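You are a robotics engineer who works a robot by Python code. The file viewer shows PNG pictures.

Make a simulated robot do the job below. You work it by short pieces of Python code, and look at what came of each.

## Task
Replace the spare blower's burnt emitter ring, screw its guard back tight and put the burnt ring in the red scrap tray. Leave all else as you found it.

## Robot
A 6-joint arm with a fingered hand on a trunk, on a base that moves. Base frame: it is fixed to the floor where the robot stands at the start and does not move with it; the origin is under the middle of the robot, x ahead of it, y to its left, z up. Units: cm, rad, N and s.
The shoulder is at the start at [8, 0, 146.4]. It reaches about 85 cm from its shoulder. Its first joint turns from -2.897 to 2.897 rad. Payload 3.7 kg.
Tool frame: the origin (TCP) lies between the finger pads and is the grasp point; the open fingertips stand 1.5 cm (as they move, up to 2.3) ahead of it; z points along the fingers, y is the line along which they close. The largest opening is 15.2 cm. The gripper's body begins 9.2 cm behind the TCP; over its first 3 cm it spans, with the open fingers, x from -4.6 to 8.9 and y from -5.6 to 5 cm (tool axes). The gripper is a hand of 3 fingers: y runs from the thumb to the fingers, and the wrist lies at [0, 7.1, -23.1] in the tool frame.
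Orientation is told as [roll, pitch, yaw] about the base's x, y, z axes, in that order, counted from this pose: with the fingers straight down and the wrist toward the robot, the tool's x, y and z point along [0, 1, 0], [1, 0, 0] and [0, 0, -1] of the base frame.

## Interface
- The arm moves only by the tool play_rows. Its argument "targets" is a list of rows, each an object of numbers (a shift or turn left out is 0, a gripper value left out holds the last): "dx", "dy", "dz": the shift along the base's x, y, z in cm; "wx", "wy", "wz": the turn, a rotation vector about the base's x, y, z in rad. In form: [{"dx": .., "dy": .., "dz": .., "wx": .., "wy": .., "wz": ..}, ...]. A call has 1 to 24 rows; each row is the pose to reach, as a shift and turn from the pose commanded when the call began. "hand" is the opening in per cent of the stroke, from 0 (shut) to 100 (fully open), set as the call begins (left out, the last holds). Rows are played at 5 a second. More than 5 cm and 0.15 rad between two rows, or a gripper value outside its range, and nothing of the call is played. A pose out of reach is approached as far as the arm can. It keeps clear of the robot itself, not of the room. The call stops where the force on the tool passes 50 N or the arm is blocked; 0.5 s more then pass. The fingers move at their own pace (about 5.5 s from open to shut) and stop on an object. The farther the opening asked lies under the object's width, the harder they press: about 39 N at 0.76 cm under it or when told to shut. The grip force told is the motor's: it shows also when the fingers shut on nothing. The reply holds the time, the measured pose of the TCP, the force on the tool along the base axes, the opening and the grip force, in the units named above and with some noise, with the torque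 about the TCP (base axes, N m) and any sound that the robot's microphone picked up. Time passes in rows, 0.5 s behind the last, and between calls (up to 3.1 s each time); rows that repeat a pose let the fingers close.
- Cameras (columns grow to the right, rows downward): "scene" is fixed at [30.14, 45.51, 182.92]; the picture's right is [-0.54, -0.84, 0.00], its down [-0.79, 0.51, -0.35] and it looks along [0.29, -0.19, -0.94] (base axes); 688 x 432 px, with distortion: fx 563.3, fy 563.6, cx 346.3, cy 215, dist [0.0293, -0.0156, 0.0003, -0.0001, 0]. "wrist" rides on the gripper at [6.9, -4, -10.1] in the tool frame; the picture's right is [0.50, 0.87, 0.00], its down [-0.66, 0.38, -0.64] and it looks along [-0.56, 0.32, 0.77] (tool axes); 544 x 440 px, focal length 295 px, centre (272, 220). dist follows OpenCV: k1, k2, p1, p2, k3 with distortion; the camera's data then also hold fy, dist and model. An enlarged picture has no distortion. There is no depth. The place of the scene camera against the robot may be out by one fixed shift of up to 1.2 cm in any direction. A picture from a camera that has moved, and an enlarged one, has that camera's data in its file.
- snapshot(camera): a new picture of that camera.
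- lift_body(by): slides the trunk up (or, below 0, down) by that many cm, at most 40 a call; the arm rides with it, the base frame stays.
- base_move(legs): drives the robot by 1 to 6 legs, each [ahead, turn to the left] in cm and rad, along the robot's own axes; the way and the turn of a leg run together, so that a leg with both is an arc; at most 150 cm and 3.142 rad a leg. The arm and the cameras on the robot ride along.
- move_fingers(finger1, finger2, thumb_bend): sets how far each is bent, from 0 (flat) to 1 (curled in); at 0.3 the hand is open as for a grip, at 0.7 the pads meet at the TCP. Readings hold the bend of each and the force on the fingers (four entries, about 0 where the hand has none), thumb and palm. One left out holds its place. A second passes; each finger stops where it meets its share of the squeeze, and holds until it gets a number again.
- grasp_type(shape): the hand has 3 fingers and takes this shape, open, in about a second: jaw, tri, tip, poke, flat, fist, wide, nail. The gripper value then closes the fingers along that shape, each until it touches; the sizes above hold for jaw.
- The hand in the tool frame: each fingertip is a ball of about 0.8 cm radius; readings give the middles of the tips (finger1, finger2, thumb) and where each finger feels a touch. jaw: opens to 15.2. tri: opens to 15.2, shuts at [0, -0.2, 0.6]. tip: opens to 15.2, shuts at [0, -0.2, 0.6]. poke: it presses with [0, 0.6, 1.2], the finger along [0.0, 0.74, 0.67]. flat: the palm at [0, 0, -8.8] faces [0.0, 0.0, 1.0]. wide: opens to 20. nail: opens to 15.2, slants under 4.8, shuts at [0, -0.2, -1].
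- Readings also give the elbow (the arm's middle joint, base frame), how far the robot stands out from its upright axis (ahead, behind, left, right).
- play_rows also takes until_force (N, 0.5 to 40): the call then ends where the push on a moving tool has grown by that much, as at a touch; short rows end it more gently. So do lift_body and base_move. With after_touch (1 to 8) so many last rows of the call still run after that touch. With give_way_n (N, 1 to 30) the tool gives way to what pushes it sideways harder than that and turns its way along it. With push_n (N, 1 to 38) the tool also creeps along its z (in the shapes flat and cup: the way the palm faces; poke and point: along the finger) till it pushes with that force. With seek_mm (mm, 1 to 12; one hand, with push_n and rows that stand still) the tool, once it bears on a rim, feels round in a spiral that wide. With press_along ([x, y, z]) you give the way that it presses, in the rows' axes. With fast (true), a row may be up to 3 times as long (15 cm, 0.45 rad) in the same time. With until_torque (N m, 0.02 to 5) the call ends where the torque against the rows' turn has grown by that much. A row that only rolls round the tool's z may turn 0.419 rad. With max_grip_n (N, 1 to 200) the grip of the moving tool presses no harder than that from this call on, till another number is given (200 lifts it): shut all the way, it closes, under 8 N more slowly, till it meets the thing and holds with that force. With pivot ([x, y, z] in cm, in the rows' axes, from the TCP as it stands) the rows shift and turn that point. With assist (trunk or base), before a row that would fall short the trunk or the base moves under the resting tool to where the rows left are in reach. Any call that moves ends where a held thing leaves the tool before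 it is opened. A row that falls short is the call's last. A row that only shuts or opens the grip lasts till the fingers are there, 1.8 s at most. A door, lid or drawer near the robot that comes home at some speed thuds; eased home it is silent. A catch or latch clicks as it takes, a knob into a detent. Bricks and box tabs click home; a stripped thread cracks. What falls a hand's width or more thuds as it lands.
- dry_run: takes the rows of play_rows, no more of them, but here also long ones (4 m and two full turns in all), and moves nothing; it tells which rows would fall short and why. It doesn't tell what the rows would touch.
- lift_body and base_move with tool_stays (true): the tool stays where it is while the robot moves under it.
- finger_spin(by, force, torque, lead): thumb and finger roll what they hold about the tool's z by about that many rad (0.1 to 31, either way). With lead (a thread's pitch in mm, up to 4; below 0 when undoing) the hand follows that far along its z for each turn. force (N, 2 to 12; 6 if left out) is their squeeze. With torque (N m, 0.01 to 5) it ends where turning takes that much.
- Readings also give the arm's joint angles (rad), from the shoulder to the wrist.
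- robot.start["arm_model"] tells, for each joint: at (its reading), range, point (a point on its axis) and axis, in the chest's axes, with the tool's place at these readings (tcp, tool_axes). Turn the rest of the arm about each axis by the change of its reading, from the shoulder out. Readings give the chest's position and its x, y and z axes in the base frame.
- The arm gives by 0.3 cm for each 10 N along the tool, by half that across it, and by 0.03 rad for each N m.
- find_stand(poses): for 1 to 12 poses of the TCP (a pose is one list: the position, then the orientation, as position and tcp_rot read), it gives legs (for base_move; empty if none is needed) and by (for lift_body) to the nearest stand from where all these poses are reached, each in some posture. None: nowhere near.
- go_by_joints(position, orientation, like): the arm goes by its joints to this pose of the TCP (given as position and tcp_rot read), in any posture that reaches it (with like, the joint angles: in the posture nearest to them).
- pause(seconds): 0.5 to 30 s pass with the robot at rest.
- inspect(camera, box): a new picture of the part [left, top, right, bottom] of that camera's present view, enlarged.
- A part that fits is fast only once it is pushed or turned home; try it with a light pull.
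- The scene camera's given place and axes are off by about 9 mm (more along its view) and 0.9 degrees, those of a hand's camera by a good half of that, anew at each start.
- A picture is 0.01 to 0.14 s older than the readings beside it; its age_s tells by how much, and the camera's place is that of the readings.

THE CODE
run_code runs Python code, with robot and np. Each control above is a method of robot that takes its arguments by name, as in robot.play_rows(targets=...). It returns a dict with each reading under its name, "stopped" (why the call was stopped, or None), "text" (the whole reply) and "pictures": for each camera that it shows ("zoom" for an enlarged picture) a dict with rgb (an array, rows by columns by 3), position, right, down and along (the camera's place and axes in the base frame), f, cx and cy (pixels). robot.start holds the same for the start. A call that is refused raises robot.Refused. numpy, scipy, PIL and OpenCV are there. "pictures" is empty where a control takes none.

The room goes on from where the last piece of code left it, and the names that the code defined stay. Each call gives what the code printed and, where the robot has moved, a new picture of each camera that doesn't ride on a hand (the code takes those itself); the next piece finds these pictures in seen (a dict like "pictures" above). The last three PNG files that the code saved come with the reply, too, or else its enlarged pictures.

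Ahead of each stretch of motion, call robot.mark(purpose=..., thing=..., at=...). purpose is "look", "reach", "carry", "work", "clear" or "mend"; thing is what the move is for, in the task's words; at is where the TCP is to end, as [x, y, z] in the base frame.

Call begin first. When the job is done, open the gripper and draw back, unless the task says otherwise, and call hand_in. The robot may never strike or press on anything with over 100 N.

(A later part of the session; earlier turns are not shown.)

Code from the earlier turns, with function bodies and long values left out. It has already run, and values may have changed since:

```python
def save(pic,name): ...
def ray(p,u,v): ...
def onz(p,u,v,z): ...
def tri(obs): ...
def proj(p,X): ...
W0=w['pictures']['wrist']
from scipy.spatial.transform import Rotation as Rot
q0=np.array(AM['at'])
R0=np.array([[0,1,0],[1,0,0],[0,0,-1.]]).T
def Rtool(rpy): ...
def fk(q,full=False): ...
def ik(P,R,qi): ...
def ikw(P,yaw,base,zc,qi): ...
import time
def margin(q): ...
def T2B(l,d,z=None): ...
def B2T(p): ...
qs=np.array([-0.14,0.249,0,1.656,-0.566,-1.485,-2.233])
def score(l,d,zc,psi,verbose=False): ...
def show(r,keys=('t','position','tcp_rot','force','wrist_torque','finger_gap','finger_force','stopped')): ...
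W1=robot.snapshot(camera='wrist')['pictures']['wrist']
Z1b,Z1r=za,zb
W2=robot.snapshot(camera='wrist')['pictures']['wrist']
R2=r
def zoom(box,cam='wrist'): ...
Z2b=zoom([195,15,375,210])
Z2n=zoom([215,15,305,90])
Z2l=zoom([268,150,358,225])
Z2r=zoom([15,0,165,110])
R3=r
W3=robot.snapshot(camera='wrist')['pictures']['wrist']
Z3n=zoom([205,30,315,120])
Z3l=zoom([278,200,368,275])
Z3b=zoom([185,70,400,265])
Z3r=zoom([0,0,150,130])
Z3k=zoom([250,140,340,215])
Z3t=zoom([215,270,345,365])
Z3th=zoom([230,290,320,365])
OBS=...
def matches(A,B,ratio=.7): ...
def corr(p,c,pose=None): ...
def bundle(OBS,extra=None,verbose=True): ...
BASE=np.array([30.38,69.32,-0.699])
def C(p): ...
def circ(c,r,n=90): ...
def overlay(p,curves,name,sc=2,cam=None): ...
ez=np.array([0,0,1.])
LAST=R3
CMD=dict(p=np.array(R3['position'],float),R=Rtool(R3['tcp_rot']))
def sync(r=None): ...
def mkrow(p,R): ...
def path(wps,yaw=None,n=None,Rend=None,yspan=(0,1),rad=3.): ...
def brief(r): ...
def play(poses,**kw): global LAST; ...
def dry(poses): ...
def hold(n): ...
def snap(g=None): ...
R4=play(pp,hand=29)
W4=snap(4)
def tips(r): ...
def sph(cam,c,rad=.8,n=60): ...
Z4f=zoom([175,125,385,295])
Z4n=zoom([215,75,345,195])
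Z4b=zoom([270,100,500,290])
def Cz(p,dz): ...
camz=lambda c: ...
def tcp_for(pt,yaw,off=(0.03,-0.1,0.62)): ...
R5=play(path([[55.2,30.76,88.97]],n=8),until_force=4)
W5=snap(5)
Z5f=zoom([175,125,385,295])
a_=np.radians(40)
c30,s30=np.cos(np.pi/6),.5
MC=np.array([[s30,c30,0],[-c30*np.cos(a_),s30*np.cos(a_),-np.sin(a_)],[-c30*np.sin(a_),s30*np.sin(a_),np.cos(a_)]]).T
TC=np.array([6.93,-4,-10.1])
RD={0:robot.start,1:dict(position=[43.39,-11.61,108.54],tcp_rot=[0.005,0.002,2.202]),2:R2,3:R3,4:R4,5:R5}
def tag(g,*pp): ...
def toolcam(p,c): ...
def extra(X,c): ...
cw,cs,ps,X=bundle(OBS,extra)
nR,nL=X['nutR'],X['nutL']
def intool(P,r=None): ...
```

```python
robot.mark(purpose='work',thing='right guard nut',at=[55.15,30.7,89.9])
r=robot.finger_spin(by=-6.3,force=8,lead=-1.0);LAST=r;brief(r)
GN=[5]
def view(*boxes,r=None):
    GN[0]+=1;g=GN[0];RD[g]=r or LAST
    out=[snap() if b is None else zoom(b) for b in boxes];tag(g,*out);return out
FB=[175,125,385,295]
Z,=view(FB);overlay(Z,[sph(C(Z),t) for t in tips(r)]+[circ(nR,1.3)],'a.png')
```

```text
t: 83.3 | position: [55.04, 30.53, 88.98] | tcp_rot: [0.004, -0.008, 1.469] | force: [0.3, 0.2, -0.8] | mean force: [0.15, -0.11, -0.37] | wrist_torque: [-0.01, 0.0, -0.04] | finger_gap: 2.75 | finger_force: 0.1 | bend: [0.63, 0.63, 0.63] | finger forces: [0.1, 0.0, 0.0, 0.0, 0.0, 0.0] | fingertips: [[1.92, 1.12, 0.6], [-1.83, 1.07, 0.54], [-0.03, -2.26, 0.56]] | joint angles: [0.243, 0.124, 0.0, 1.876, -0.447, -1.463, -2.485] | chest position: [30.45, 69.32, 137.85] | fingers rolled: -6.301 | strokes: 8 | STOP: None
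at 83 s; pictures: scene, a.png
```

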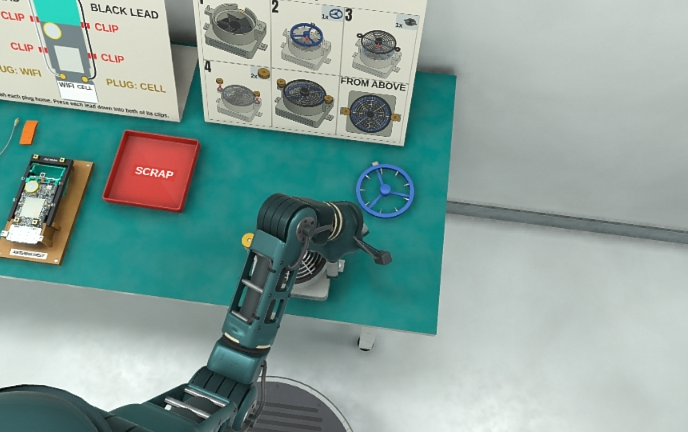

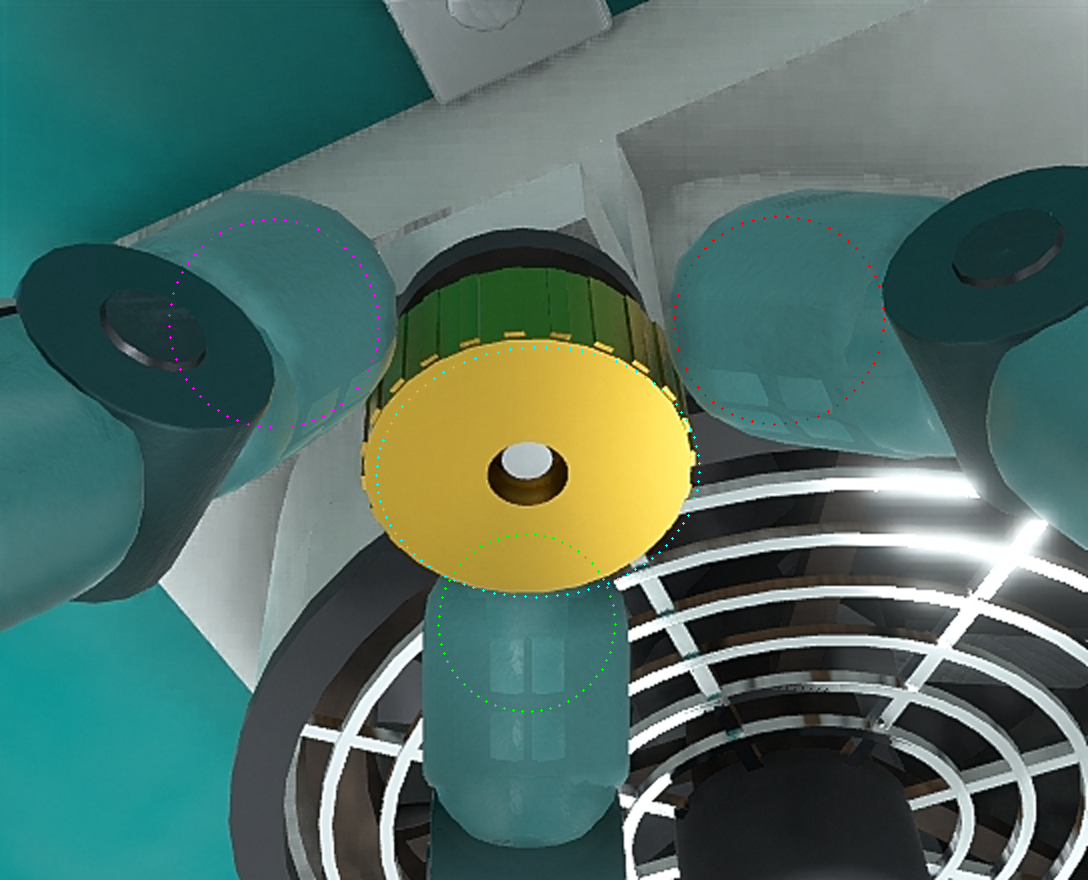

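```python
t0=time.time()
NB=[232,170,322,245]
Za,=view(NB);save(Za,'a.png')
r=robot.finger_spin(by=-19,force=8,lead=-1.0);LAST=r;brief(r)
Z,Zb=view(FB,NB);overlay(Z,[sph(C(Z),t) for t in tips(r)]+[circ(nR,1.3)],'b.png');save(Zb,'c.png');print(time.time()-t0)
```

```text
t: 147.1 | position: [55.11, 30.57, 89.01] | tcp_rot: [0.025, -0.02, 1.475] | force: [0.4, -0.7, -0.4] | mean force: [-0.15, -0.03, -0.37] | wrist_torque: [-0.01, 0.04, 0.02] | finger_gap: 3.09 | finger_force: 0.0 | bend: [0.62, 0.62, 0.62] | finger forces: [0.0, 0.0, 0.0, 0.1, 0.1, 0.1] | fingertips: [[2.09, 1.26, 0.61], [-2.07, 1.23, 0.56], [0.01, -2.41, 0.64]] | joint angles: [0.239, 0.138, 0.0, 1.857, -0.449, -1.477, -2.501] | chest position: [30.45, 69.32, 137.85] | fingers rolled: -4.887 | strokes: 9 | STOP: None
97.10460352897644
at 147 s; pictures: scene, a.png, b.png, c.png
```

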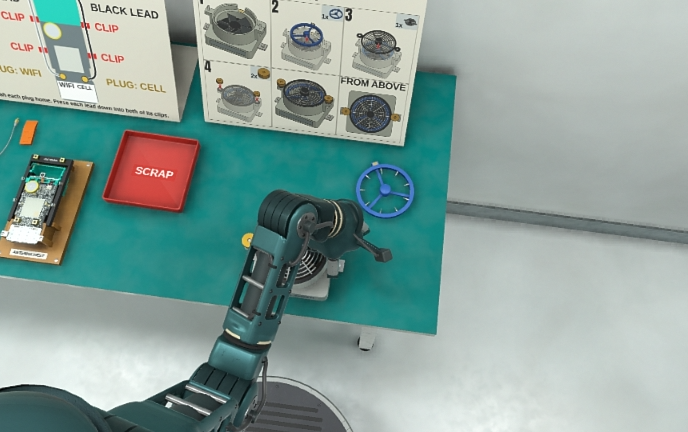

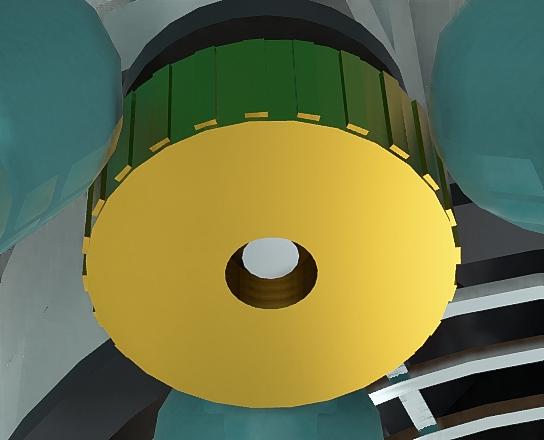

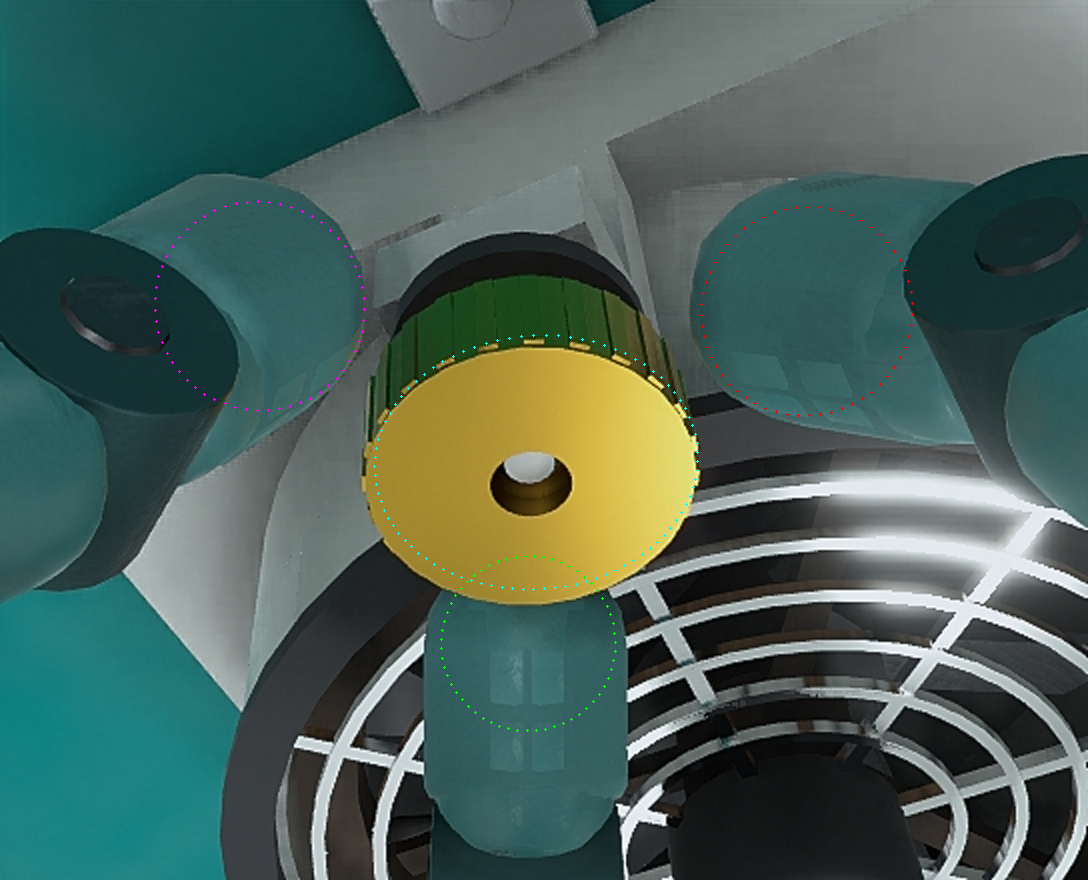

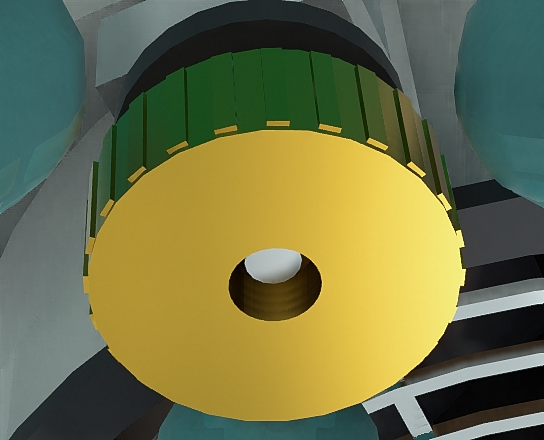

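```python
def yrange(P,zc,y0=1.3):
    q,e=ikw(P,y0,BASE,zc,qs);out=[]
    if e>.05: return None
    for sg in (-1,1):
        qq=q;y=y0
        while True:
            q2,e=ikw(P,y+sg*.05,BASE,zc,qq)
            if e>.02 or margin(q2)<.04 or np.abs(q2-qq).max()>.3:break
            qq=q2;y+=sg*.05
        out.append((round(y,2),qq))
    return out
for nm,P in (('R',nR),('L',nL)):
    for zc in (137.85,141,144,146,147.9):
        print(nm,zc,yrange(np.r_[P[:2],89.4],zc))
```

```text
R 137.85 [(0.55, array([ 0.181,  0.289,  0.   ,  1.657, -0.753, -1.944, -1.717])), (1.9, array([ 0.325,  0.084,  0.   ,  1.94 , -0.143, -1.341, -2.941]))]
R 141 [(0.4, array([ 0.187,  0.302,  0.   ,  1.515, -0.723, -1.942, -1.515])), (1.9, array([ 0.325,  0.061,  0.   ,  1.846, -0.148, -1.224, -2.923]))]
R 144 [(0.2, array([ 0.2  ,  0.339,  0.   ,  1.345, -0.666, -1.958, -1.271])), (1.9, array([ 0.325,  0.048,  0.   ,  1.746, -0.156, -1.113, -2.904]))]
R 146 [(0.05, array([ 0.213,  0.374,  0.   ,  1.214, -0.607, -1.962, -1.09 ])), (1.95, array([ 0.336,  0.043,  0.   ,  1.676, -0.117, -1.03 , -2.96 ]))]
R 147.9 [(-0.15, array([ 0.234,  0.426,  0.   ,  1.056, -0.514, -1.967, -0.866])), (1.95, array([ 0.336,  0.044,  0.   ,  1.603, -0.123, -0.959, -2.95 ]))]
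L 137.85 [(1.0, array([-0.244,  0.219,  0.   ,  1.761, -0.759, -1.952, -1.759])), (2.3, array([-0.094,  0.022,  0.   ,  2.016, -0.155, -1.356, -2.925]))]
L 141 [(0.85, array([-0.239,  0.229,  0.   ,  1.624, -0.733, -1.952, -1.559])), (2.3, array([-0.094, -0.003,  0.   ,  1.921, -0.16 , -1.237, -2.906]))]
L 144 [(0.7, array([-0.23 ,  0.251,  0.   ,  1.477, -0.69 , -1.948, -1.36 ])), (2.35, array([-0.082, -0.019,  0.   ,  1.824, -0.125, -1.117, -2.952]))]
L 146 [(0.55, array([-0.217,  0.282,  0.   ,  1.356, -0.639, -1.961, -1.184])), (2.35, array([-0.082, -0.023,  0.   ,  1.752, -0.13 , -1.042, -2.941]))]
L 147.9 [(0.4, array([-0.202,  0.318,  0.   ,  1.229, -0.575, -1.964, -1.008])), (2.35, array([-0.082, -0.022,  0.   ,  1.679, -0.136, -0.971, -2.93 ]))]
at 147 s; pictures: none, as the robot has not moved
```

```python
B0=BASE.copy()
for back in (2,3,4,5,6,7):
    BASE=B0-np.r_[back*np.cos(B0[2]),back*np.sin(B0[2]),0]
    for nm,P in (('R',nR),('L',nL)):
        s=''
        for zc in (145,146.4,147.8):
            o=yrange(np.r_[P[:2],89.4],zc);sh=BASE[:2]+8*np.array([np.cos(B0[2]),np.sin(B0[2])]);d=P[:2]-sh
            q,e=ikw(np.r_[P[:2],89.4],np.arctan2(d[1],d[0]),BASE,zc,q0)
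            s+=' | %s %.2f..%.2f elbow %.2f q6 %.2f e %.1f'%(zc,o[0][0],o[1][0],q[3],q[5],e)
        print(back,nm,s)
BASE=B0.copy()
```

```text
2 R  | 145 0.05..1.95 elbow 0.55 q6 -2.01 e 2.1 | 146.4 -0.05..1.95 elbow 0.61 q6 -2.01 e 1.2 | 147.8 -0.30..1.95 elbow 0.67 q6 -2.01 e 0.2
2 L  | 145 0.55..2.35 elbow 0.56 q6 -2.01 e 3.5 | 146.4 0.45..2.35 elbow 0.63 q6 -2.01 e 2.6 | 147.8 0.30..2.35 elbow 0.69 q6 -2.01 e 1.6
3 R  | 145 -0.00..1.95 elbow 0.55 q6 -2.01 e 1.4 | 146.4 -0.15..1.95 elbow 0.61 q6 -2.01 e 0.6 | 147.8 -4.05..1.95 elbow 0.58 q6 -1.97 e 0.0
3 L  | 145 0.50..2.35 elbow 0.56 q6 -2.01 e 2.8 | 146.4 0.40..2.35 elbow 0.62 q6 -2.01 e 1.9 | 147.8 0.25..2.35 elbow 0.68 q6 -2.01 e 1.0
4 R  | 145 -0.05..1.95 elbow 0.55 q6 -2.01 e 0.8 | 146.4 -0.35..1.95 elbow 0.59 q6 -2.00 e 0.0 | 147.8 -4.05..1.95 elbow 0.37 q6 -1.86 e 0.0
4 L  | 145 0.45..2.35 elbow 0.55 q6 -2.01 e 2.2 | 146.4 0.35..2.35 elbow 0.62 q6 -2.01 e 1.3 | 147.8 0.10..2.35 elbow 0.67 q6 -2.01 e 0.3
5 R  | 145 -0.20..1.95 elbow 0.55 q6 -2.01 e 0.2 | 146.4 -4.00..1.95 elbow 0.38 q6 -1.89 e 0.0 | 147.8 -0.50..2.00 elbow 0.24 q6 -1.78 e 0.5
5 L  | 145 0.40..2.35 elbow 0.55 q6 -2.01 e 1.5 | 146.4 0.25..2.35 elbow 0.61 q6 -2.01 e 0.6 | 147.8 -0.25..2.35 elbow 0.60 q6 -1.97 e 0.0
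6 R  | 145 -4.00..1.95 elbow 0.37 q6 -1.91 e 0.0 | 146.4 -0.50..2.00 elbow 0.24 q6 -1.80 e 0.5 | 147.8 -0.25..2.00 elbow 0.24 q6 -1.77 e 1.1
6 L  | 145 0.30..2.35 elbow 0.55 q6 -2.01 e 0.8 | 146.4 0.05..2.35 elbow 0.60 q6 -2.00 e 0.0 | 147.8 -3.65..2.35 elbow 0.38 q6 -1.86 e 0.0
7 R  | 145 -0.50..2.00 elbow 0.24 q6 -1.83 e 0.5 | 146.4 -0.25..2.00 elbow 0.24 q6 -1.80 e 1.1 | 147.8 -0.05..2.00 elbow 0.24 q6 -1.77 e 1.7
7 L  | 145 0.20..2.35 elbow 0.55 q6 -2.01 e 0.1 | 146.4 -3.65..2.35 elbow 0.37 q6 -1.89 e 0.0 | 147.8 -0.15..2.35 elbow 0.24 q6 -1.78 e 0.5
at 147 s; pictures: none, as the robot has not moved
```

```python
robot.mark(purpose='work',thing='right guard nut',at=[55.12,30.62,89.9])
r=robot.lift_body(by=9.5,tool_stays=True);LAST=r;brief(r);sync(r);ZC=r['chest position'][2]
pp=path([[55.12,30.62,89.12]],yaw=0.0,n=17);dry(pp)
```

```text
t: 149.1 | position: [55.1, 30.58, 89.01] | tcp_rot: [0.025, -0.02, 1.475] | force: [0.0, 1.5, 1.7] | wrist_torque: [0.06, -0.04, -0.01] | finger_gap: 3.09 | finger_force: 0.0 | bend: [0.62, 0.61, 0.62] | finger forces: [0.1, 1.1, 0.0, 0.0, 0.0, 0.2] | fingertips: [[2.09, 1.26, 0.61], [-2.07, 1.23, 0.56], [0.01, -2.41, 0.64]] | touch: [-, [-2.33, 0.68, 1.64], -] | joint angles: [0.239, 0.106, 0.0, 1.534, -0.49, -1.159, -2.335] | chest position: [30.47, 69.24, 147.53] | STOP: None
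every row is in reach
fingertips at the last pose, as now bent (base frame): [[56.4, 32.8, 88.5], [56.4, 28.6, 88.5], [52.8, 30.7, 88.5]]
at 149 s; pictures: scene
```

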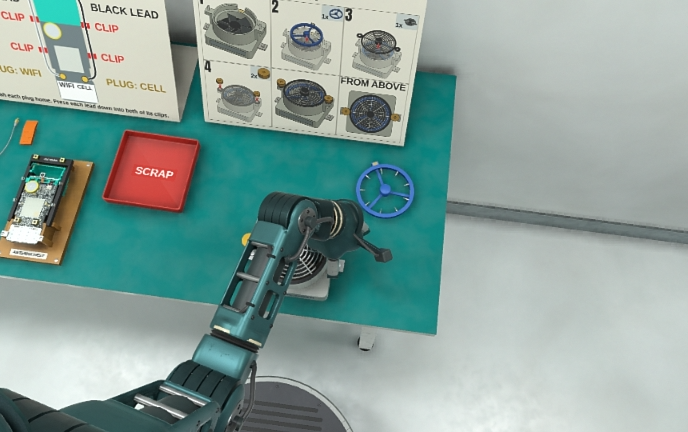

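```python
pp=path([[55.12,30.62,89.2]],yaw=0.0,n=17);pp=[(np.array([55.12,30.62,89.2]),R) for p,R in pp]
r=play(pp,hand=24)
r=play(hold(1),hand=0,max_grip_n=8)
Z,=view(FB);overlay(Z,[sph(C(Z),t) for t in tips(r)]+[circ(nR+ez*.17,1.3)],'a.png')
def cyaw(): 
    M=CMD['R']@R0.T;return float(np.arctan2(M[1,0],M[0,0]))
def rollp(y1,dz=0,n=None,step=.4):
    dy=y1-cyaw();n=n or int(np.ceil(abs(dy)*np.pi/2/step))
    ss=(1-np.cos(np.pi*np.arange(1,n+1)/n))/2
    return [(CMD['p']+ez*dz*s,Rot.from_rotvec(ez*dy*s).as_matrix()@CMD['R']) for s in ss]
dry(rollp(1.93))
```

```text
t: 152.6 | position: [55.16, 30.69, 89.16] | tcp_rot: [0.002, 0.0, 0.005] | force: [0.2, 0.1, 0.3] | wrist_torque: [-0.01, 0.04, 0.0] | finger_gap: 3.47 | finger_force: 0.1 | bend: [0.61, 0.6, 0.61] | finger forces: [0.1, 0.0, 0.1, 0.0, 0.1, 0.1] | fingertips: [[2.25, 1.33, 0.67], [-2.34, 1.28, 0.7], [0.05, -2.55, 0.65]] | joint angles: [0.218, 0.389, 0.0, 1.127, -0.574, -1.925, -1.011] | joints allow a turn about the tool's z of: [0.175, -1.92] | chest position: [30.48, 69.23, 147.5] | STOP: None
t: 153.7 | position: [55.15, 30.68, 89.14] | tcp_rot: [0.002, 0.0, 0.007] | force: [-0.3, 0.2, -0.4] | mean force: [-0.04, 0.11, 0.42] | wrist_torque: [0.01, -0.02, -0.03] | finger_gap: 2.01 | finger_force: 8.3 | bend: [0.65, 0.64, 0.64] | finger forces: [6.6, 6.5, 0.1, 0.0, 7.2, 0.0] | fingertips: [[1.65, 0.82, 0.66], [-1.58, 0.87, 0.6], [0.07, -1.92, 0.53]] | touch: [[1.06, 0.64, 0.61], [-1.08, 0.66, 0.56], [-0.01, -1.34, 0.64]] | joint angles: [0.218, 0.389, 0.0, 1.126, -0.574, -1.923, -1.012] | joints allow a turn about the tool's z of: [0.175, -1.92] | chest position: [30.48, 69.2, 147.5] | STOP: None
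every row is in reach
fingertips at the last pose, as now bent (base frame): [[53.4, 31.0, 88.5], [56.3, 32.1, 88.5], [55.8, 28.9, 88.5]]
at 154 s; pictures: scene, a.png
```

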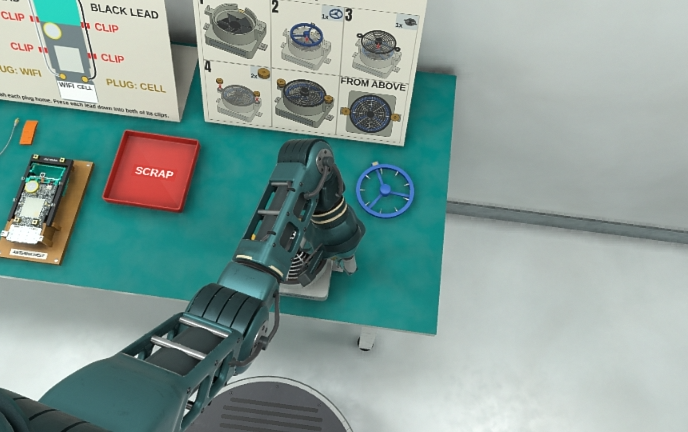

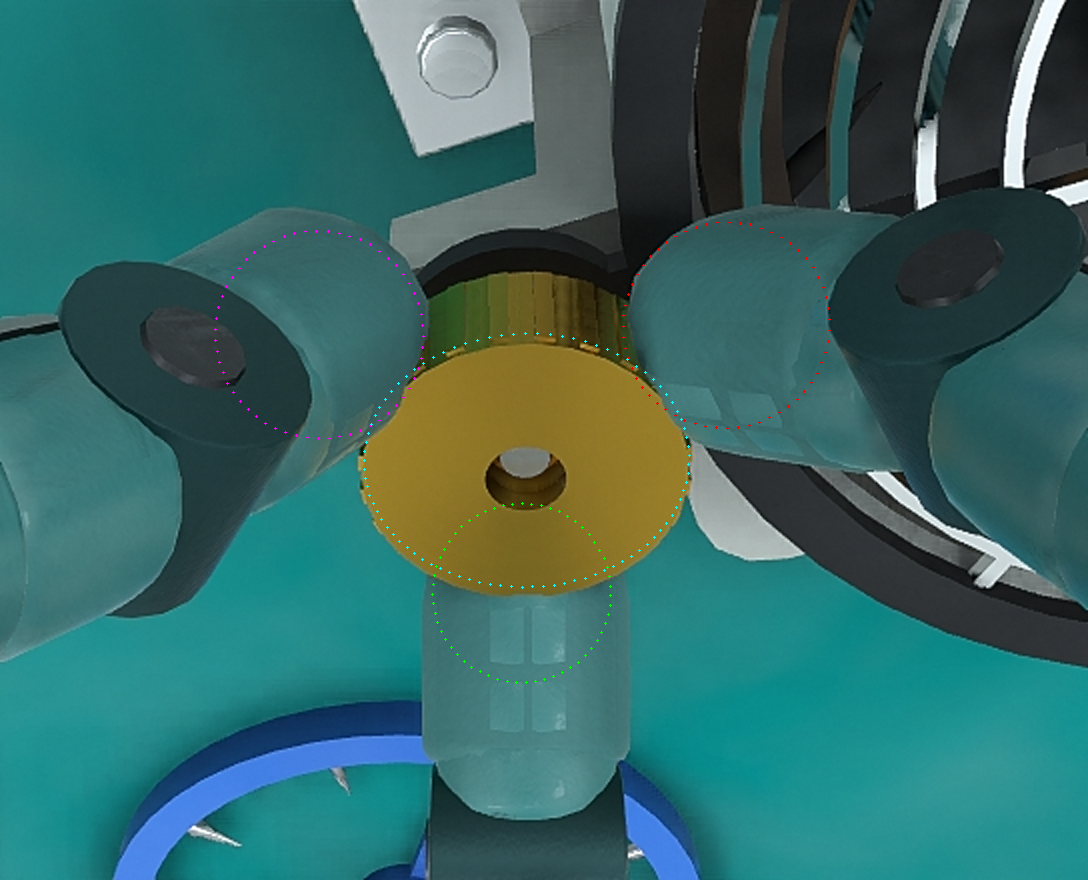

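```python
pp=rollp(1.92,dz=.16)
try:
    r=play(pp+pp[-1:]*1)
except robot.Refused as e:
    print('refused',e)
    pp=rollp(1.92,n=7,step=.419) if False else rollp(1.92);e_=(pp[-1][0]+ez*.16,pp[-1][1]);r=play(pp+[e_,e_])
Z,=view(FB);overlay(Z,[sph(C(Z),t) for t in tips(r)]+[circ(nR+ez*.2,1.3)],'a.png')
```

```text
t: 155.7 | position: [55.15, 30.69, 89.14] | tcp_rot: [0.001, 0.004, 1.923] | force: [-1.5, 0.7, -1.9] | wrist_torque: [-0.02, 0.04, -0.05] | finger_gap: 1.97 | finger_force: 8.2 | bend: [0.65, 0.65, 0.65] | finger forces: [7.4, 7.3, 0.0, 0.0, 7.1, 0.0] | fingertips: [[1.62, 0.94, 0.7], [-1.58, 0.87, 0.6], [0.07, -1.92, 0.53]] | touch: [[1.12, 0.59, 0.61], [-1.13, 0.67, 0.62], [-0.05, -1.31, 0.55]] | joint angles: [0.328, 0.038, 0.0, 1.621, -0.152, -0.972, -2.909] | joints allow a turn about the tool's z of: [2.094, 0.0] | chest position: [30.55, 69.21, 147.3] | STOP: None
at 156 s; pictures: scene, a.png
```

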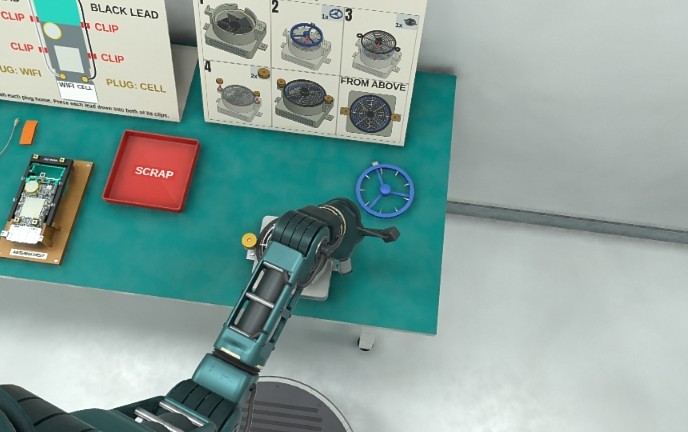

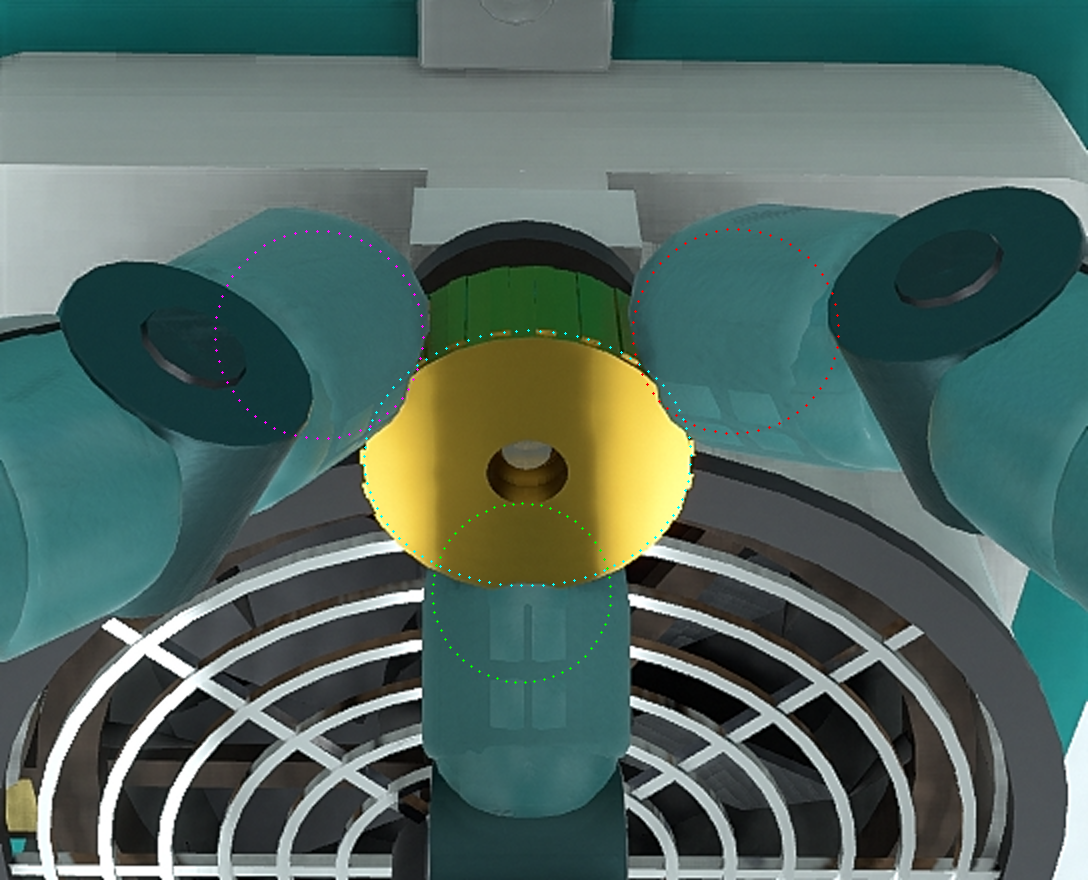

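```python
TURN={'R':6.3+4.887+1.92}
def play(poses,quiet=False,**kw):
    global LAST
    r=robot.play_rows(targets=[mkrow(*x) for x in poses],**kw);LAST=r
    if r['stopped'] or 'push_n' in kw or 'give_way_n' in kw: sync(r)
    else: CMD['p'],CMD['R']=poses[-1][0].copy(),poses[-1][1].copy()
    if quiet:
        known={'stopped','text','t','position','tcp_rot','force','mean force','wrist_torque','finger_gap','finger_force','shape','bend','finger forces','fingertips','touch','joint angles','elbow','trunk travel left (down, up)','robot x, y, heading','stands out','chest position','chest axes','pictures',"joints allow a turn about the tool's z of"}
        print(r['t'],r['position'],r['tcp_rot'],'F',r.get('mean force',r['force']),'Tz',r['wrist_torque'][2],'gap',r['finger_gap'],'ff',[r['finger forces'][i] for i in (0,1,4)],'zc',r['chest position'][2],r['stopped'] or '',{k:v for k,v in r.items() if k not in known} or '')
    else: brief(r)
    return r
def undo(key,ya,yb,n,pull=.15,grip=8):
    for i in range(n):
        r=play(hold(1)+rollp(ya,dz=-pull),hand=24,quiet=True)
        if r['stopped'] or abs(r['tcp_rot'][2]-ya)>.05: return 'short'
        pp=rollp(yb,dz=pull+0.1*(yb-ya)/2/np.pi)
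        r=play(hold(1)+pp+pp[-1:]*2,hand=0,max_grip_n=grip,quiet=True);TURN[key]+=yb-ya
        if r['stopped']: return 'stopped'
        if r.get('mean force',r['force'])[2]>-0.8: return 'free?'
    return 'more'
print(undo('R',0.03,1.88,4),TURN['R']/2/np.pi)
Z,Zb=view(FB,NB);save(Z,'a.png');save(Zb,'b.png')
```

```text
159.0 [55.08, 30.67, 89.22] [0.001, 0.006, 0.033] F [-0.1, -0.9, 0.0] Tz 0.01 gap 3.44 ff [0.0, 0.0, 0.0] zc 147.37  
162.5 [55.23, 30.61, 89.15] [0.004, 0.0, 1.878] F [-1.14, -2.14, -1.48] Tz -0.03 gap 1.93 ff [6.5, 7.1, 8.9] zc 147.33  
165.6 [55.09, 30.66, 89.29] [0.0, 0.001, 0.025] F [0.4, -0.2, 0.7] Tz 0.0 gap 3.64 ff [0.0, 0.0, 0.0] zc 147.37  
168.7 [55.09, 30.65, 89.34] [-0.001, 0.003, 1.884] F [-0.97, 0.43, -2.05] Tz 0.02 gap 2.18 ff [6.9, 6.5, 5.5] zc 147.36  
171.8 [55.17, 30.82, 89.25] [0.0, 0.005, 0.032] F [0.2, 0.3, 0.1] Tz 0.0 gap 3.67 ff [0.1, 0.0, 0.0] zc 147.36  
175.0 [55.11, 30.62, 89.33] [0.001, 0.003, 1.883] F [-1.45, -0.12, -3.57] Tz -0.03 gap 1.93 ff [6.8, 7.3, 7.5] zc 147.37  
178.5 [55.2, 30.75, 89.19] [-0.002, 0.0, 0.026] F [0.1, 0.3, 0.2] Tz -0.01 gap 3.61 ff [0.0, 0.0, 0.0] zc 147.38  
182.0 [55.15, 30.58, 89.34] [0.002, -0.002, 1.883] F [0.36, 0.05, -1.54] Tz 0.0 gap 2.02 ff [4.4, 5.3, 5.4] zc 147.38  
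more 3.263790417985498
at 182 s; pictures: scene, a.png, b.png
```

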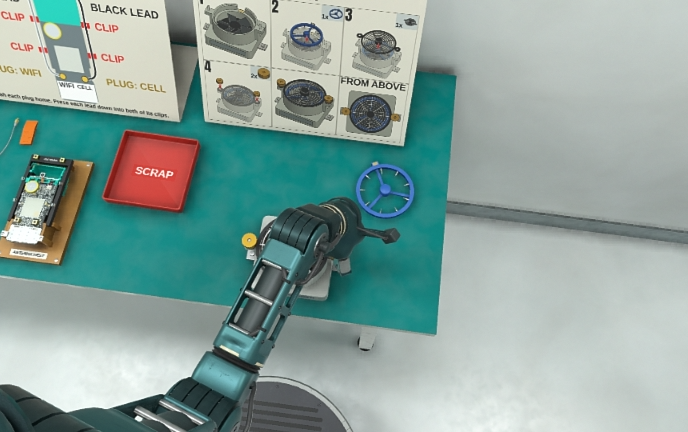

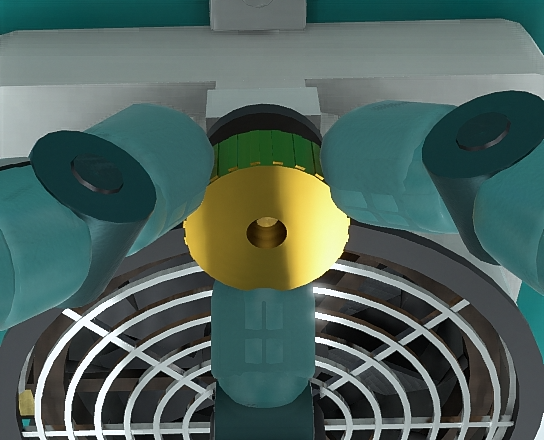

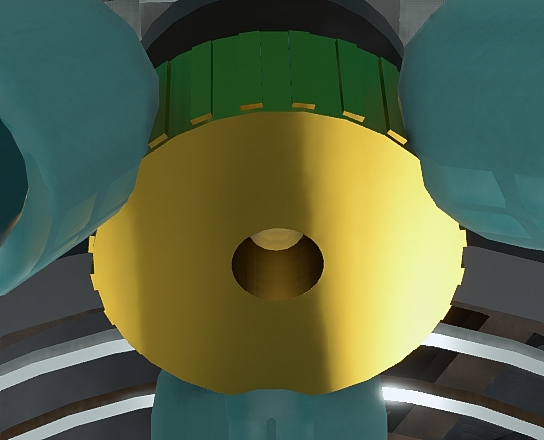

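```python
print(undo('R',0.03,1.88,8),TURN['R']/2/np.pi)
Z,Zb=view(FB,NB);save(Z,'a.png');save(Zb,'b.png')
```

```text
185.1 [55.07, 30.73, 89.3] [-0.002, -0.001, 0.033] F [-0.2, -0.6, -1.1] Tz -0.02 gap 3.79 ff [0.0, 0.0, 0.0] zc 147.38  
188.2 [55.01, 30.7, 89.37] [0.005, -0.003, 1.886] F [-1.99, 1.0, -4.14] Tz -0.04 gap 2.43 ff [6.2, 5.3, 4.2] zc 147.38  
191.8 [55.02, 30.7, 89.39] [0.001, -0.001, 0.028] F [0.9, -0.9, -0.2] Tz 0.01 gap 3.61 ff [0.0, 0.0, 0.0] zc 147.38  
195.1 [55.05, 30.65, 89.41] [0.006, 0.006, 1.882] F [-0.5, -0.91, -1.31] Tz -0.03 gap 1.98 ff [7.0, 6.8, 8.4] zc 147.38  
198.2 [55.03, 30.71, 89.33] [0.0, 0.001, 0.031] F [0.0, -0.4, -0.3] Tz -0.02 gap 3.56 ff [0.0, 0.1, 0.1] zc 147.38  
201.3 [55.12, 30.65, 89.52] [0.003, 0.005, 1.883] F [-0.31, 0.16, -0.87] Tz 0.0 gap 2.25 ff [4.8, 5.0, 4.8] zc 147.38  
204.4 [55.13, 30.81, 89.43] [0.006, -0.001, 0.03] F [0.1, -0.4, -0.3] Tz -0.04 gap 3.5 ff [0.1, 0.0, 0.0] zc 147.39  
207.7 [55.15, 30.6, 89.47] [0.004, -0.001, 1.881] F [0.09, 0.17, -0.72] Tz 0.01 gap 2.15 ff [7.1, 7.4, 7.2] zc 147.38  
free? 4.4415369968655245
at 208 s; pictures: scene, a.png, b.png
```

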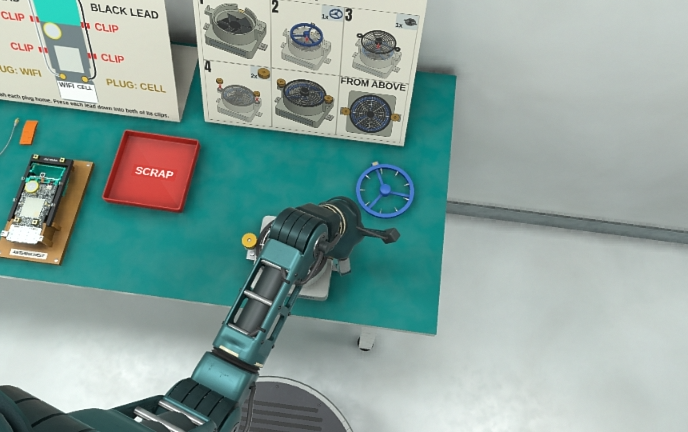

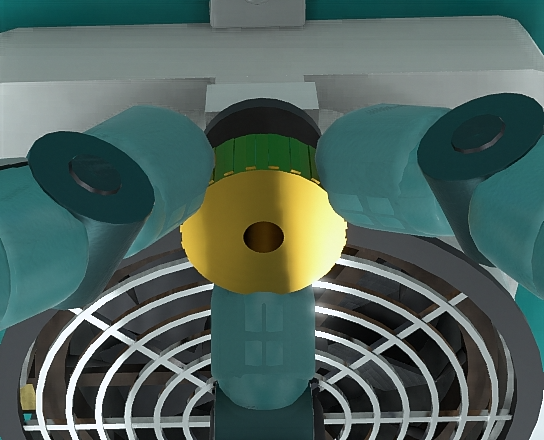

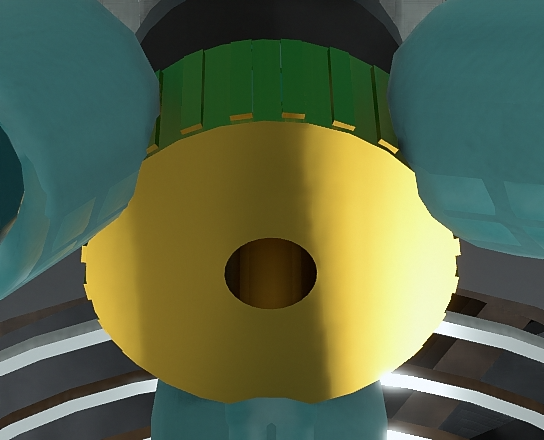

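```python
C0=X['cNR'][:2];eL=(nL-nR)[:2]/np.linalg.norm((nL-nR)[:2]);eD=np.array([eL[1],-eL[0]]);HD=np.arctan2(eD[1],eD[0]);ZT=80.05
spotR=T2B(11.5,8);print(HD,B2T(nR),B2T(nL),spotR,CMD['p'])
robot.mark(purpose='carry',thing='right guard nut',at=[*map(float,spotR),81.7])
r=play(path([CMD['p']+ez*1.0],n=3),until_force=3,quiet=True)
if not r['stopped'] and r['force'][2]>-2:
    Zs,=view(FB);save(Zs,'a.png')
    pp=path([CMD['p']+ez*2,np.r_[spotR,92],np.r_[spotR,82.6]],yaw=1.3,n=13);dry(pp)
```

```text
-0.7130873277644221 [20.359 10.148] [35.777 10.148] [47.719 25.364] [55.12  30.62  89.596]
208.8 [55.21, 30.72, 90.52] [0.004, -0.001, 1.88] F [-0.2, -0.7, 0.2] Tz 0.01 gap 2.15 ff [7.0, 7.5, 7.3] zc 147.38  
every row is in reach
fingertips at the last pose, as now bent (base frame): [[46.5, 26.7, 81.9], [49.5, 25.9, 81.9], [47.3, 23.6, 81.9]]
at 209 s; pictures: scene, a.png
```

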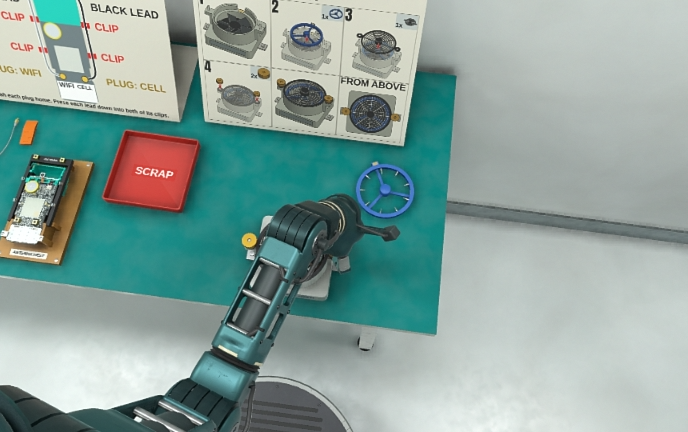

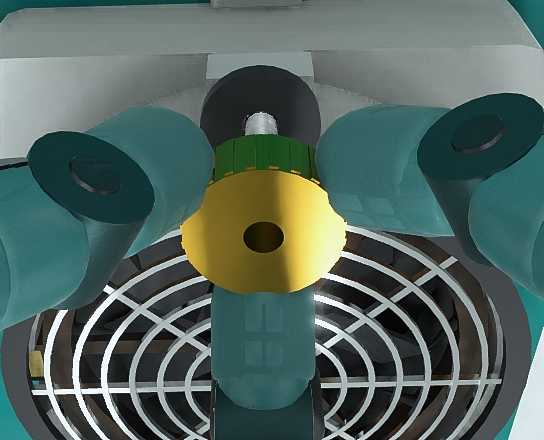

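```python
pp=path([CMD['p']+ez*1.5,np.r_[spotR,91.5],np.r_[spotR,82.5]],yaw=1.15,n=13)
r=play(pp,quiet=True)
r=play(path([np.r_[spotR,81.2]],n=8),until_force=2.5)
Z,Wv=view(FB,None);overlay(Z,[sph(C(Z),t) for t in tips(r)],'a.png');save(Wv,'w.png')
```

```text
211.8 [47.76, 25.5, 82.41] [0.005, 0.002, 1.15] F [0.3, 0.7, -0.3] Tz -0.01 gap 2.16 ff [7.0, 7.7, 7.2] zc 147.38  
t: 213.7 | position: [47.74, 25.36, 81.63] | tcp_rot: [0.005, 0.002, 1.15] | force: [-0.3, -1.1, -0.9] | wrist_torque: [0.01, -0.02, 0.0] | finger_gap: 2.17 | finger_force: 7.9 | bend: [0.65, 0.65, 0.64] | finger forces: [6.7, 7.2, 0.0, 0.0, 7.5, 0.0] | fingertips: [[1.62, 0.88, 0.59], [-1.7, 0.89, 0.61], [0.07, -1.75, 0.55]] | touch: [[1.1, 0.56, 0.62], [-1.17, 0.72, 0.65], [-0.15, -1.36, 0.64]] | joint angles: [0.457, 0.22, 0.0, 1.091, -0.654, -0.911, -2.005] | joints allow a turn about the tool's z of: [1.222, -0.524] | chest position: [30.55, 69.21, 147.38] | stopped in row 7: the force on the tool changed by as much as was asked; the commanded pose now lies on the row's line, as far along as the tool got | STOP: stopped in row 7: the force on the tool changed by as much as was asked; the commanded pose now lies on the row's line, as far along as the tool got
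at 214 s; pictures: scene, a.png, w.png
```

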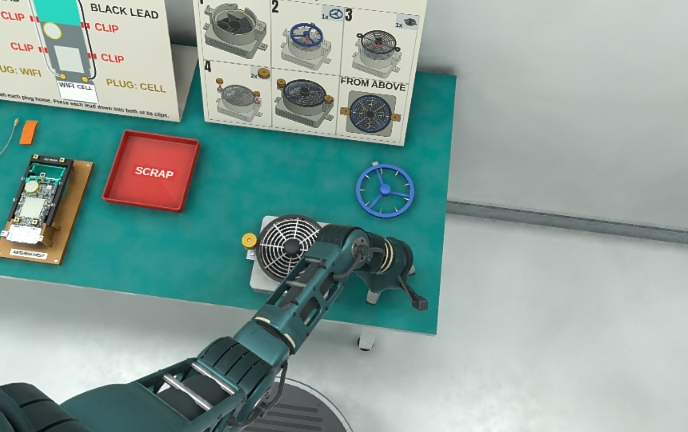

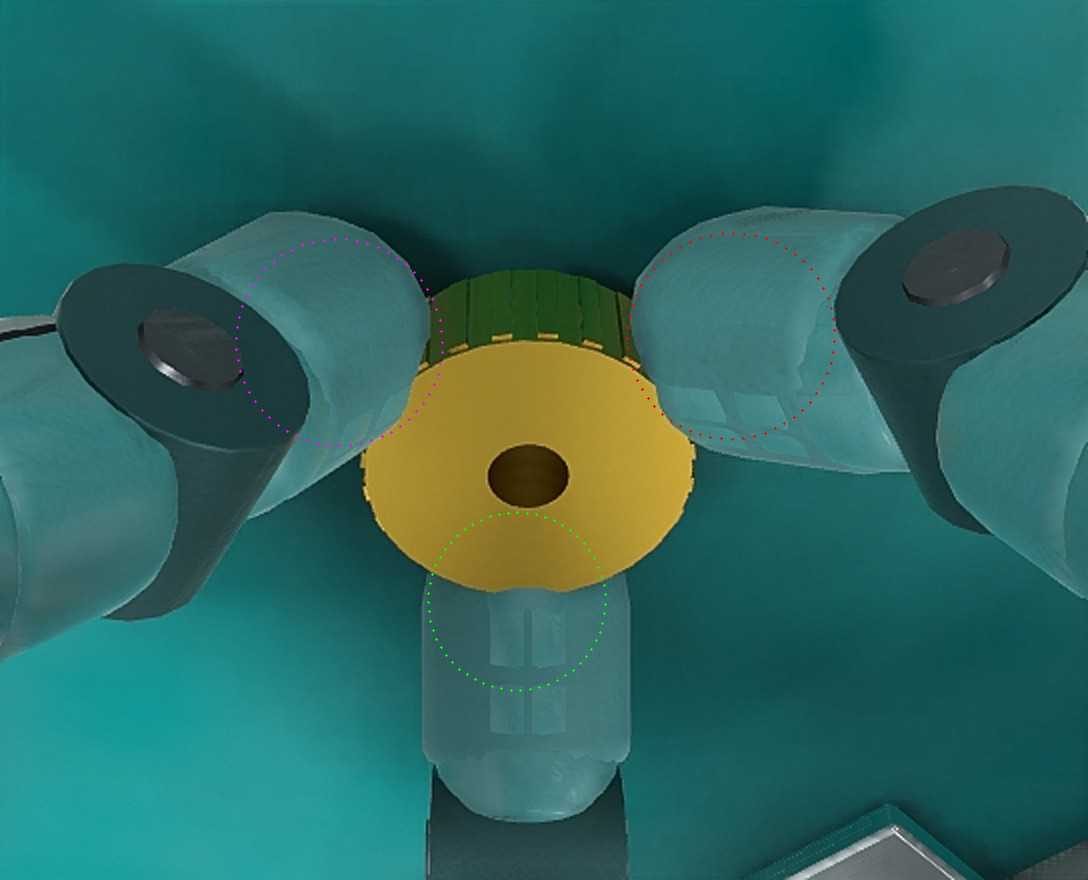

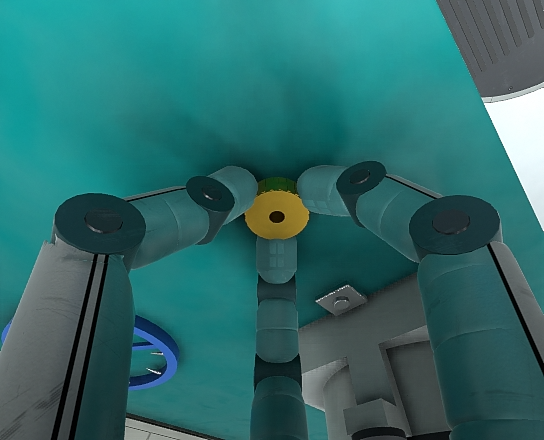

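```python
robot.mark(purpose='clear',thing='right guard nut',at=[*map(float,spotR),93])
r=play(hold(1),hand=27,quiet=True)
ZnR,=view(NB);save(ZnR,'a.png')
robot.mark(purpose='reach',thing='left guard nut',at=[float(nL[0]),float(nL[1]),89.15])
pp=path([np.r_[spotR,94.5],np.r_[nL[:2],94.5],np.r_[nL[:2],91.5]],yaw=0.75,n=18,rad=4);dry(pp)
r=play(pp,quiet=True)
ZL,Wv=view(FB,None);overlay(ZL,[circ(nL,1.3)],'b.png');save(Wv,'w.png')
```

```text
215.0 [47.74, 25.38, 81.63] [0.005, 0.002, 1.151] F [-0.02, 0.25, 0.26] Tz 0.0 gap 4.0 ff [0.0, 0.4, 0.0] zc 147.38  
every row is in reach
fingertips at the last pose, as now bent (base frame): [[64.6, 45.2, 90.7], [67.9, 41.6, 90.9], [63.1, 40.4, 90.8]]
218.9 [65.2, 42.46, 91.47] [0.0, 0.001, 0.751] F [0.5, 1.0, -0.2] Tz 0.04 gap 4.01 ff [0.1, 0.1, 0.0] zc 147.38
at 219 s; pictures: scene, a.png, b.png, w.png
```

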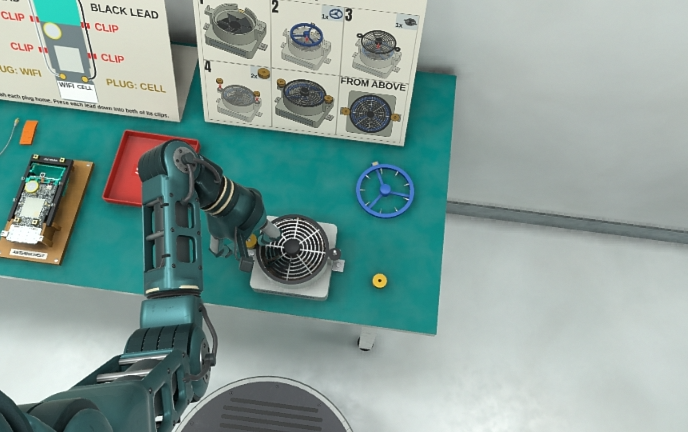

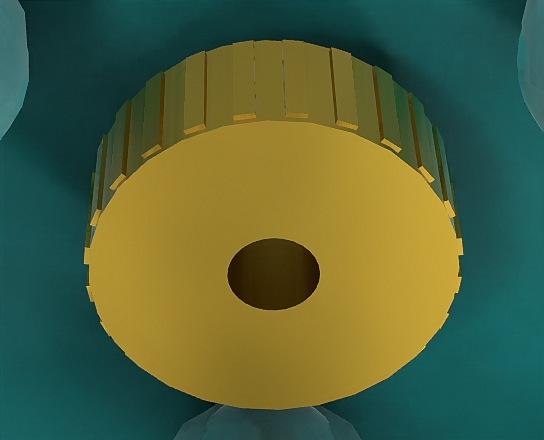

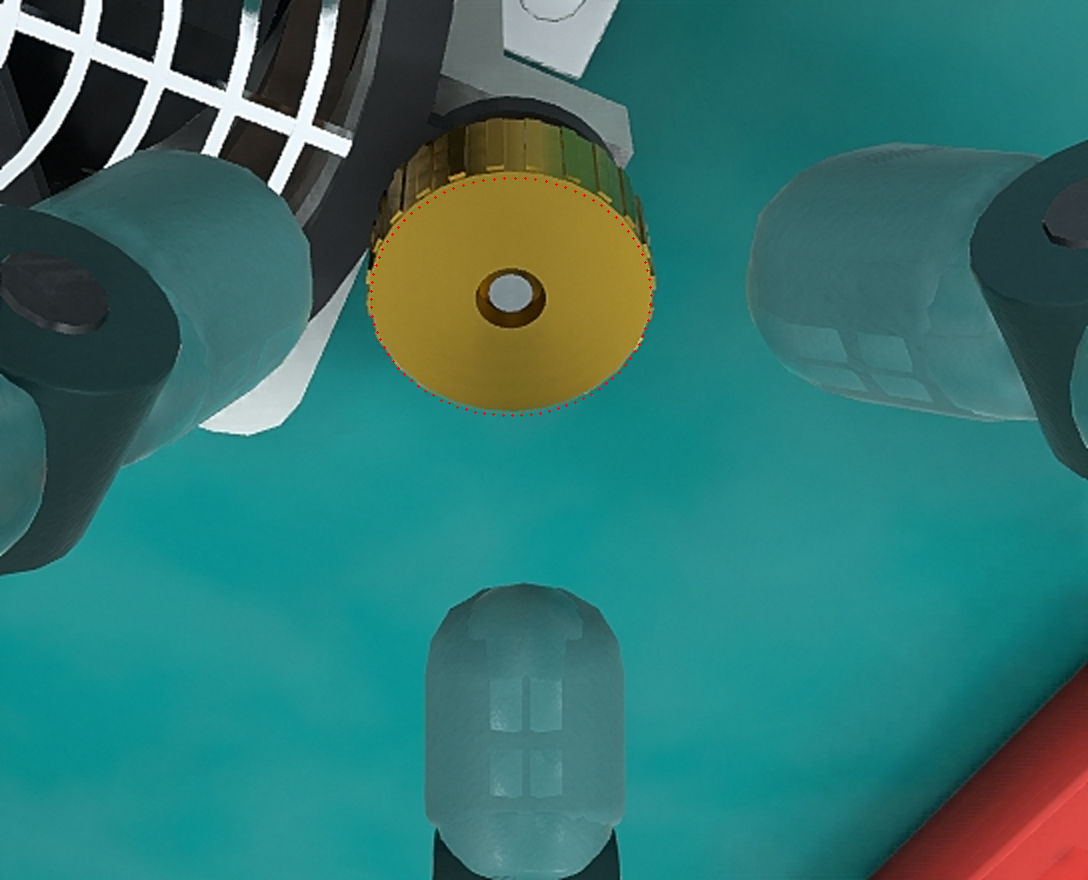

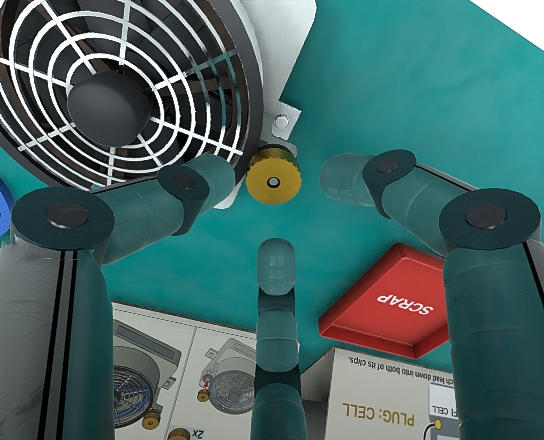

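```python
print(onz(C(ZL),255.4,149,88.81));nutRtab=onz(C(ZnR),273.5,274,81.45);print(nutRtab,CMD['p'])
SL_=(onz(C(ZL),255.4,149,88.81)[:2]*.6+nL[:2]*.4)
r=play(path([np.r_[SL_+[0,-0.07],89.17]],yaw=0.52,n=6),until_force=4,quiet=True)
Z0L,=view(NB);save(Z0L,'a.png')
robot.mark(purpose='work',thing='left guard nut',at=[*map(float,SL_),89.7])
r=play(hold(1),hand=0,max_grip_n=12)
pp=rollp(2.28,dz=.17,n=10);dry(pp)
```

```text
[65.168 42.338 88.81 ]
[47.834 25.401 81.45 ] [65.225 42.32  91.5  ]
220.5 [65.22, 42.36, 89.08] [-0.001, 0.001, 0.521] F [-0.1, 0.0, -0.7] Tz -0.02 gap 4.01 ff [0.0, 0.0, 0.0] zc 147.38  
t: 221.8 | position: [65.25, 42.33, 88.96] | tcp_rot: [-0.001, 0.001, 0.523] | force: [0.2, 0.8, -1.2] | mean force: [-0.04, -0.15, -0.04] | wrist_torque: [-0.01, 0.01, 0.0] | finger_gap: 2.27 | finger_force: 12.3 | bend: [0.65, 0.65, 0.64] | finger forces: [10.3, 10.2, 0.0, 0.1, 10.0, 0.0] | fingertips: [[1.57, 0.91, 0.59], [-1.66, 0.86, 0.56], [-0.02, -1.88, 0.55]] | touch: [[1.15, 0.55, 0.66], [-0.97, 0.66, 0.66], [-0.11, -1.28, 0.55]] | joint angles: [-0.216, 0.288, 0.0, 1.283, -0.618, -1.923, -1.117] | joints allow a turn about the tool's z of: [0.175, -1.745] | chest position: [30.57, 69.21, 147.38] | STOP: None
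every row is in reach
fingertips at the last pose, as now bent (base frame): [[63.4, 42.0, 88.7], [65.8, 44.1, 88.7], [66.5, 40.9, 88.8]]
at 222 s; pictures: scene, a.png
```

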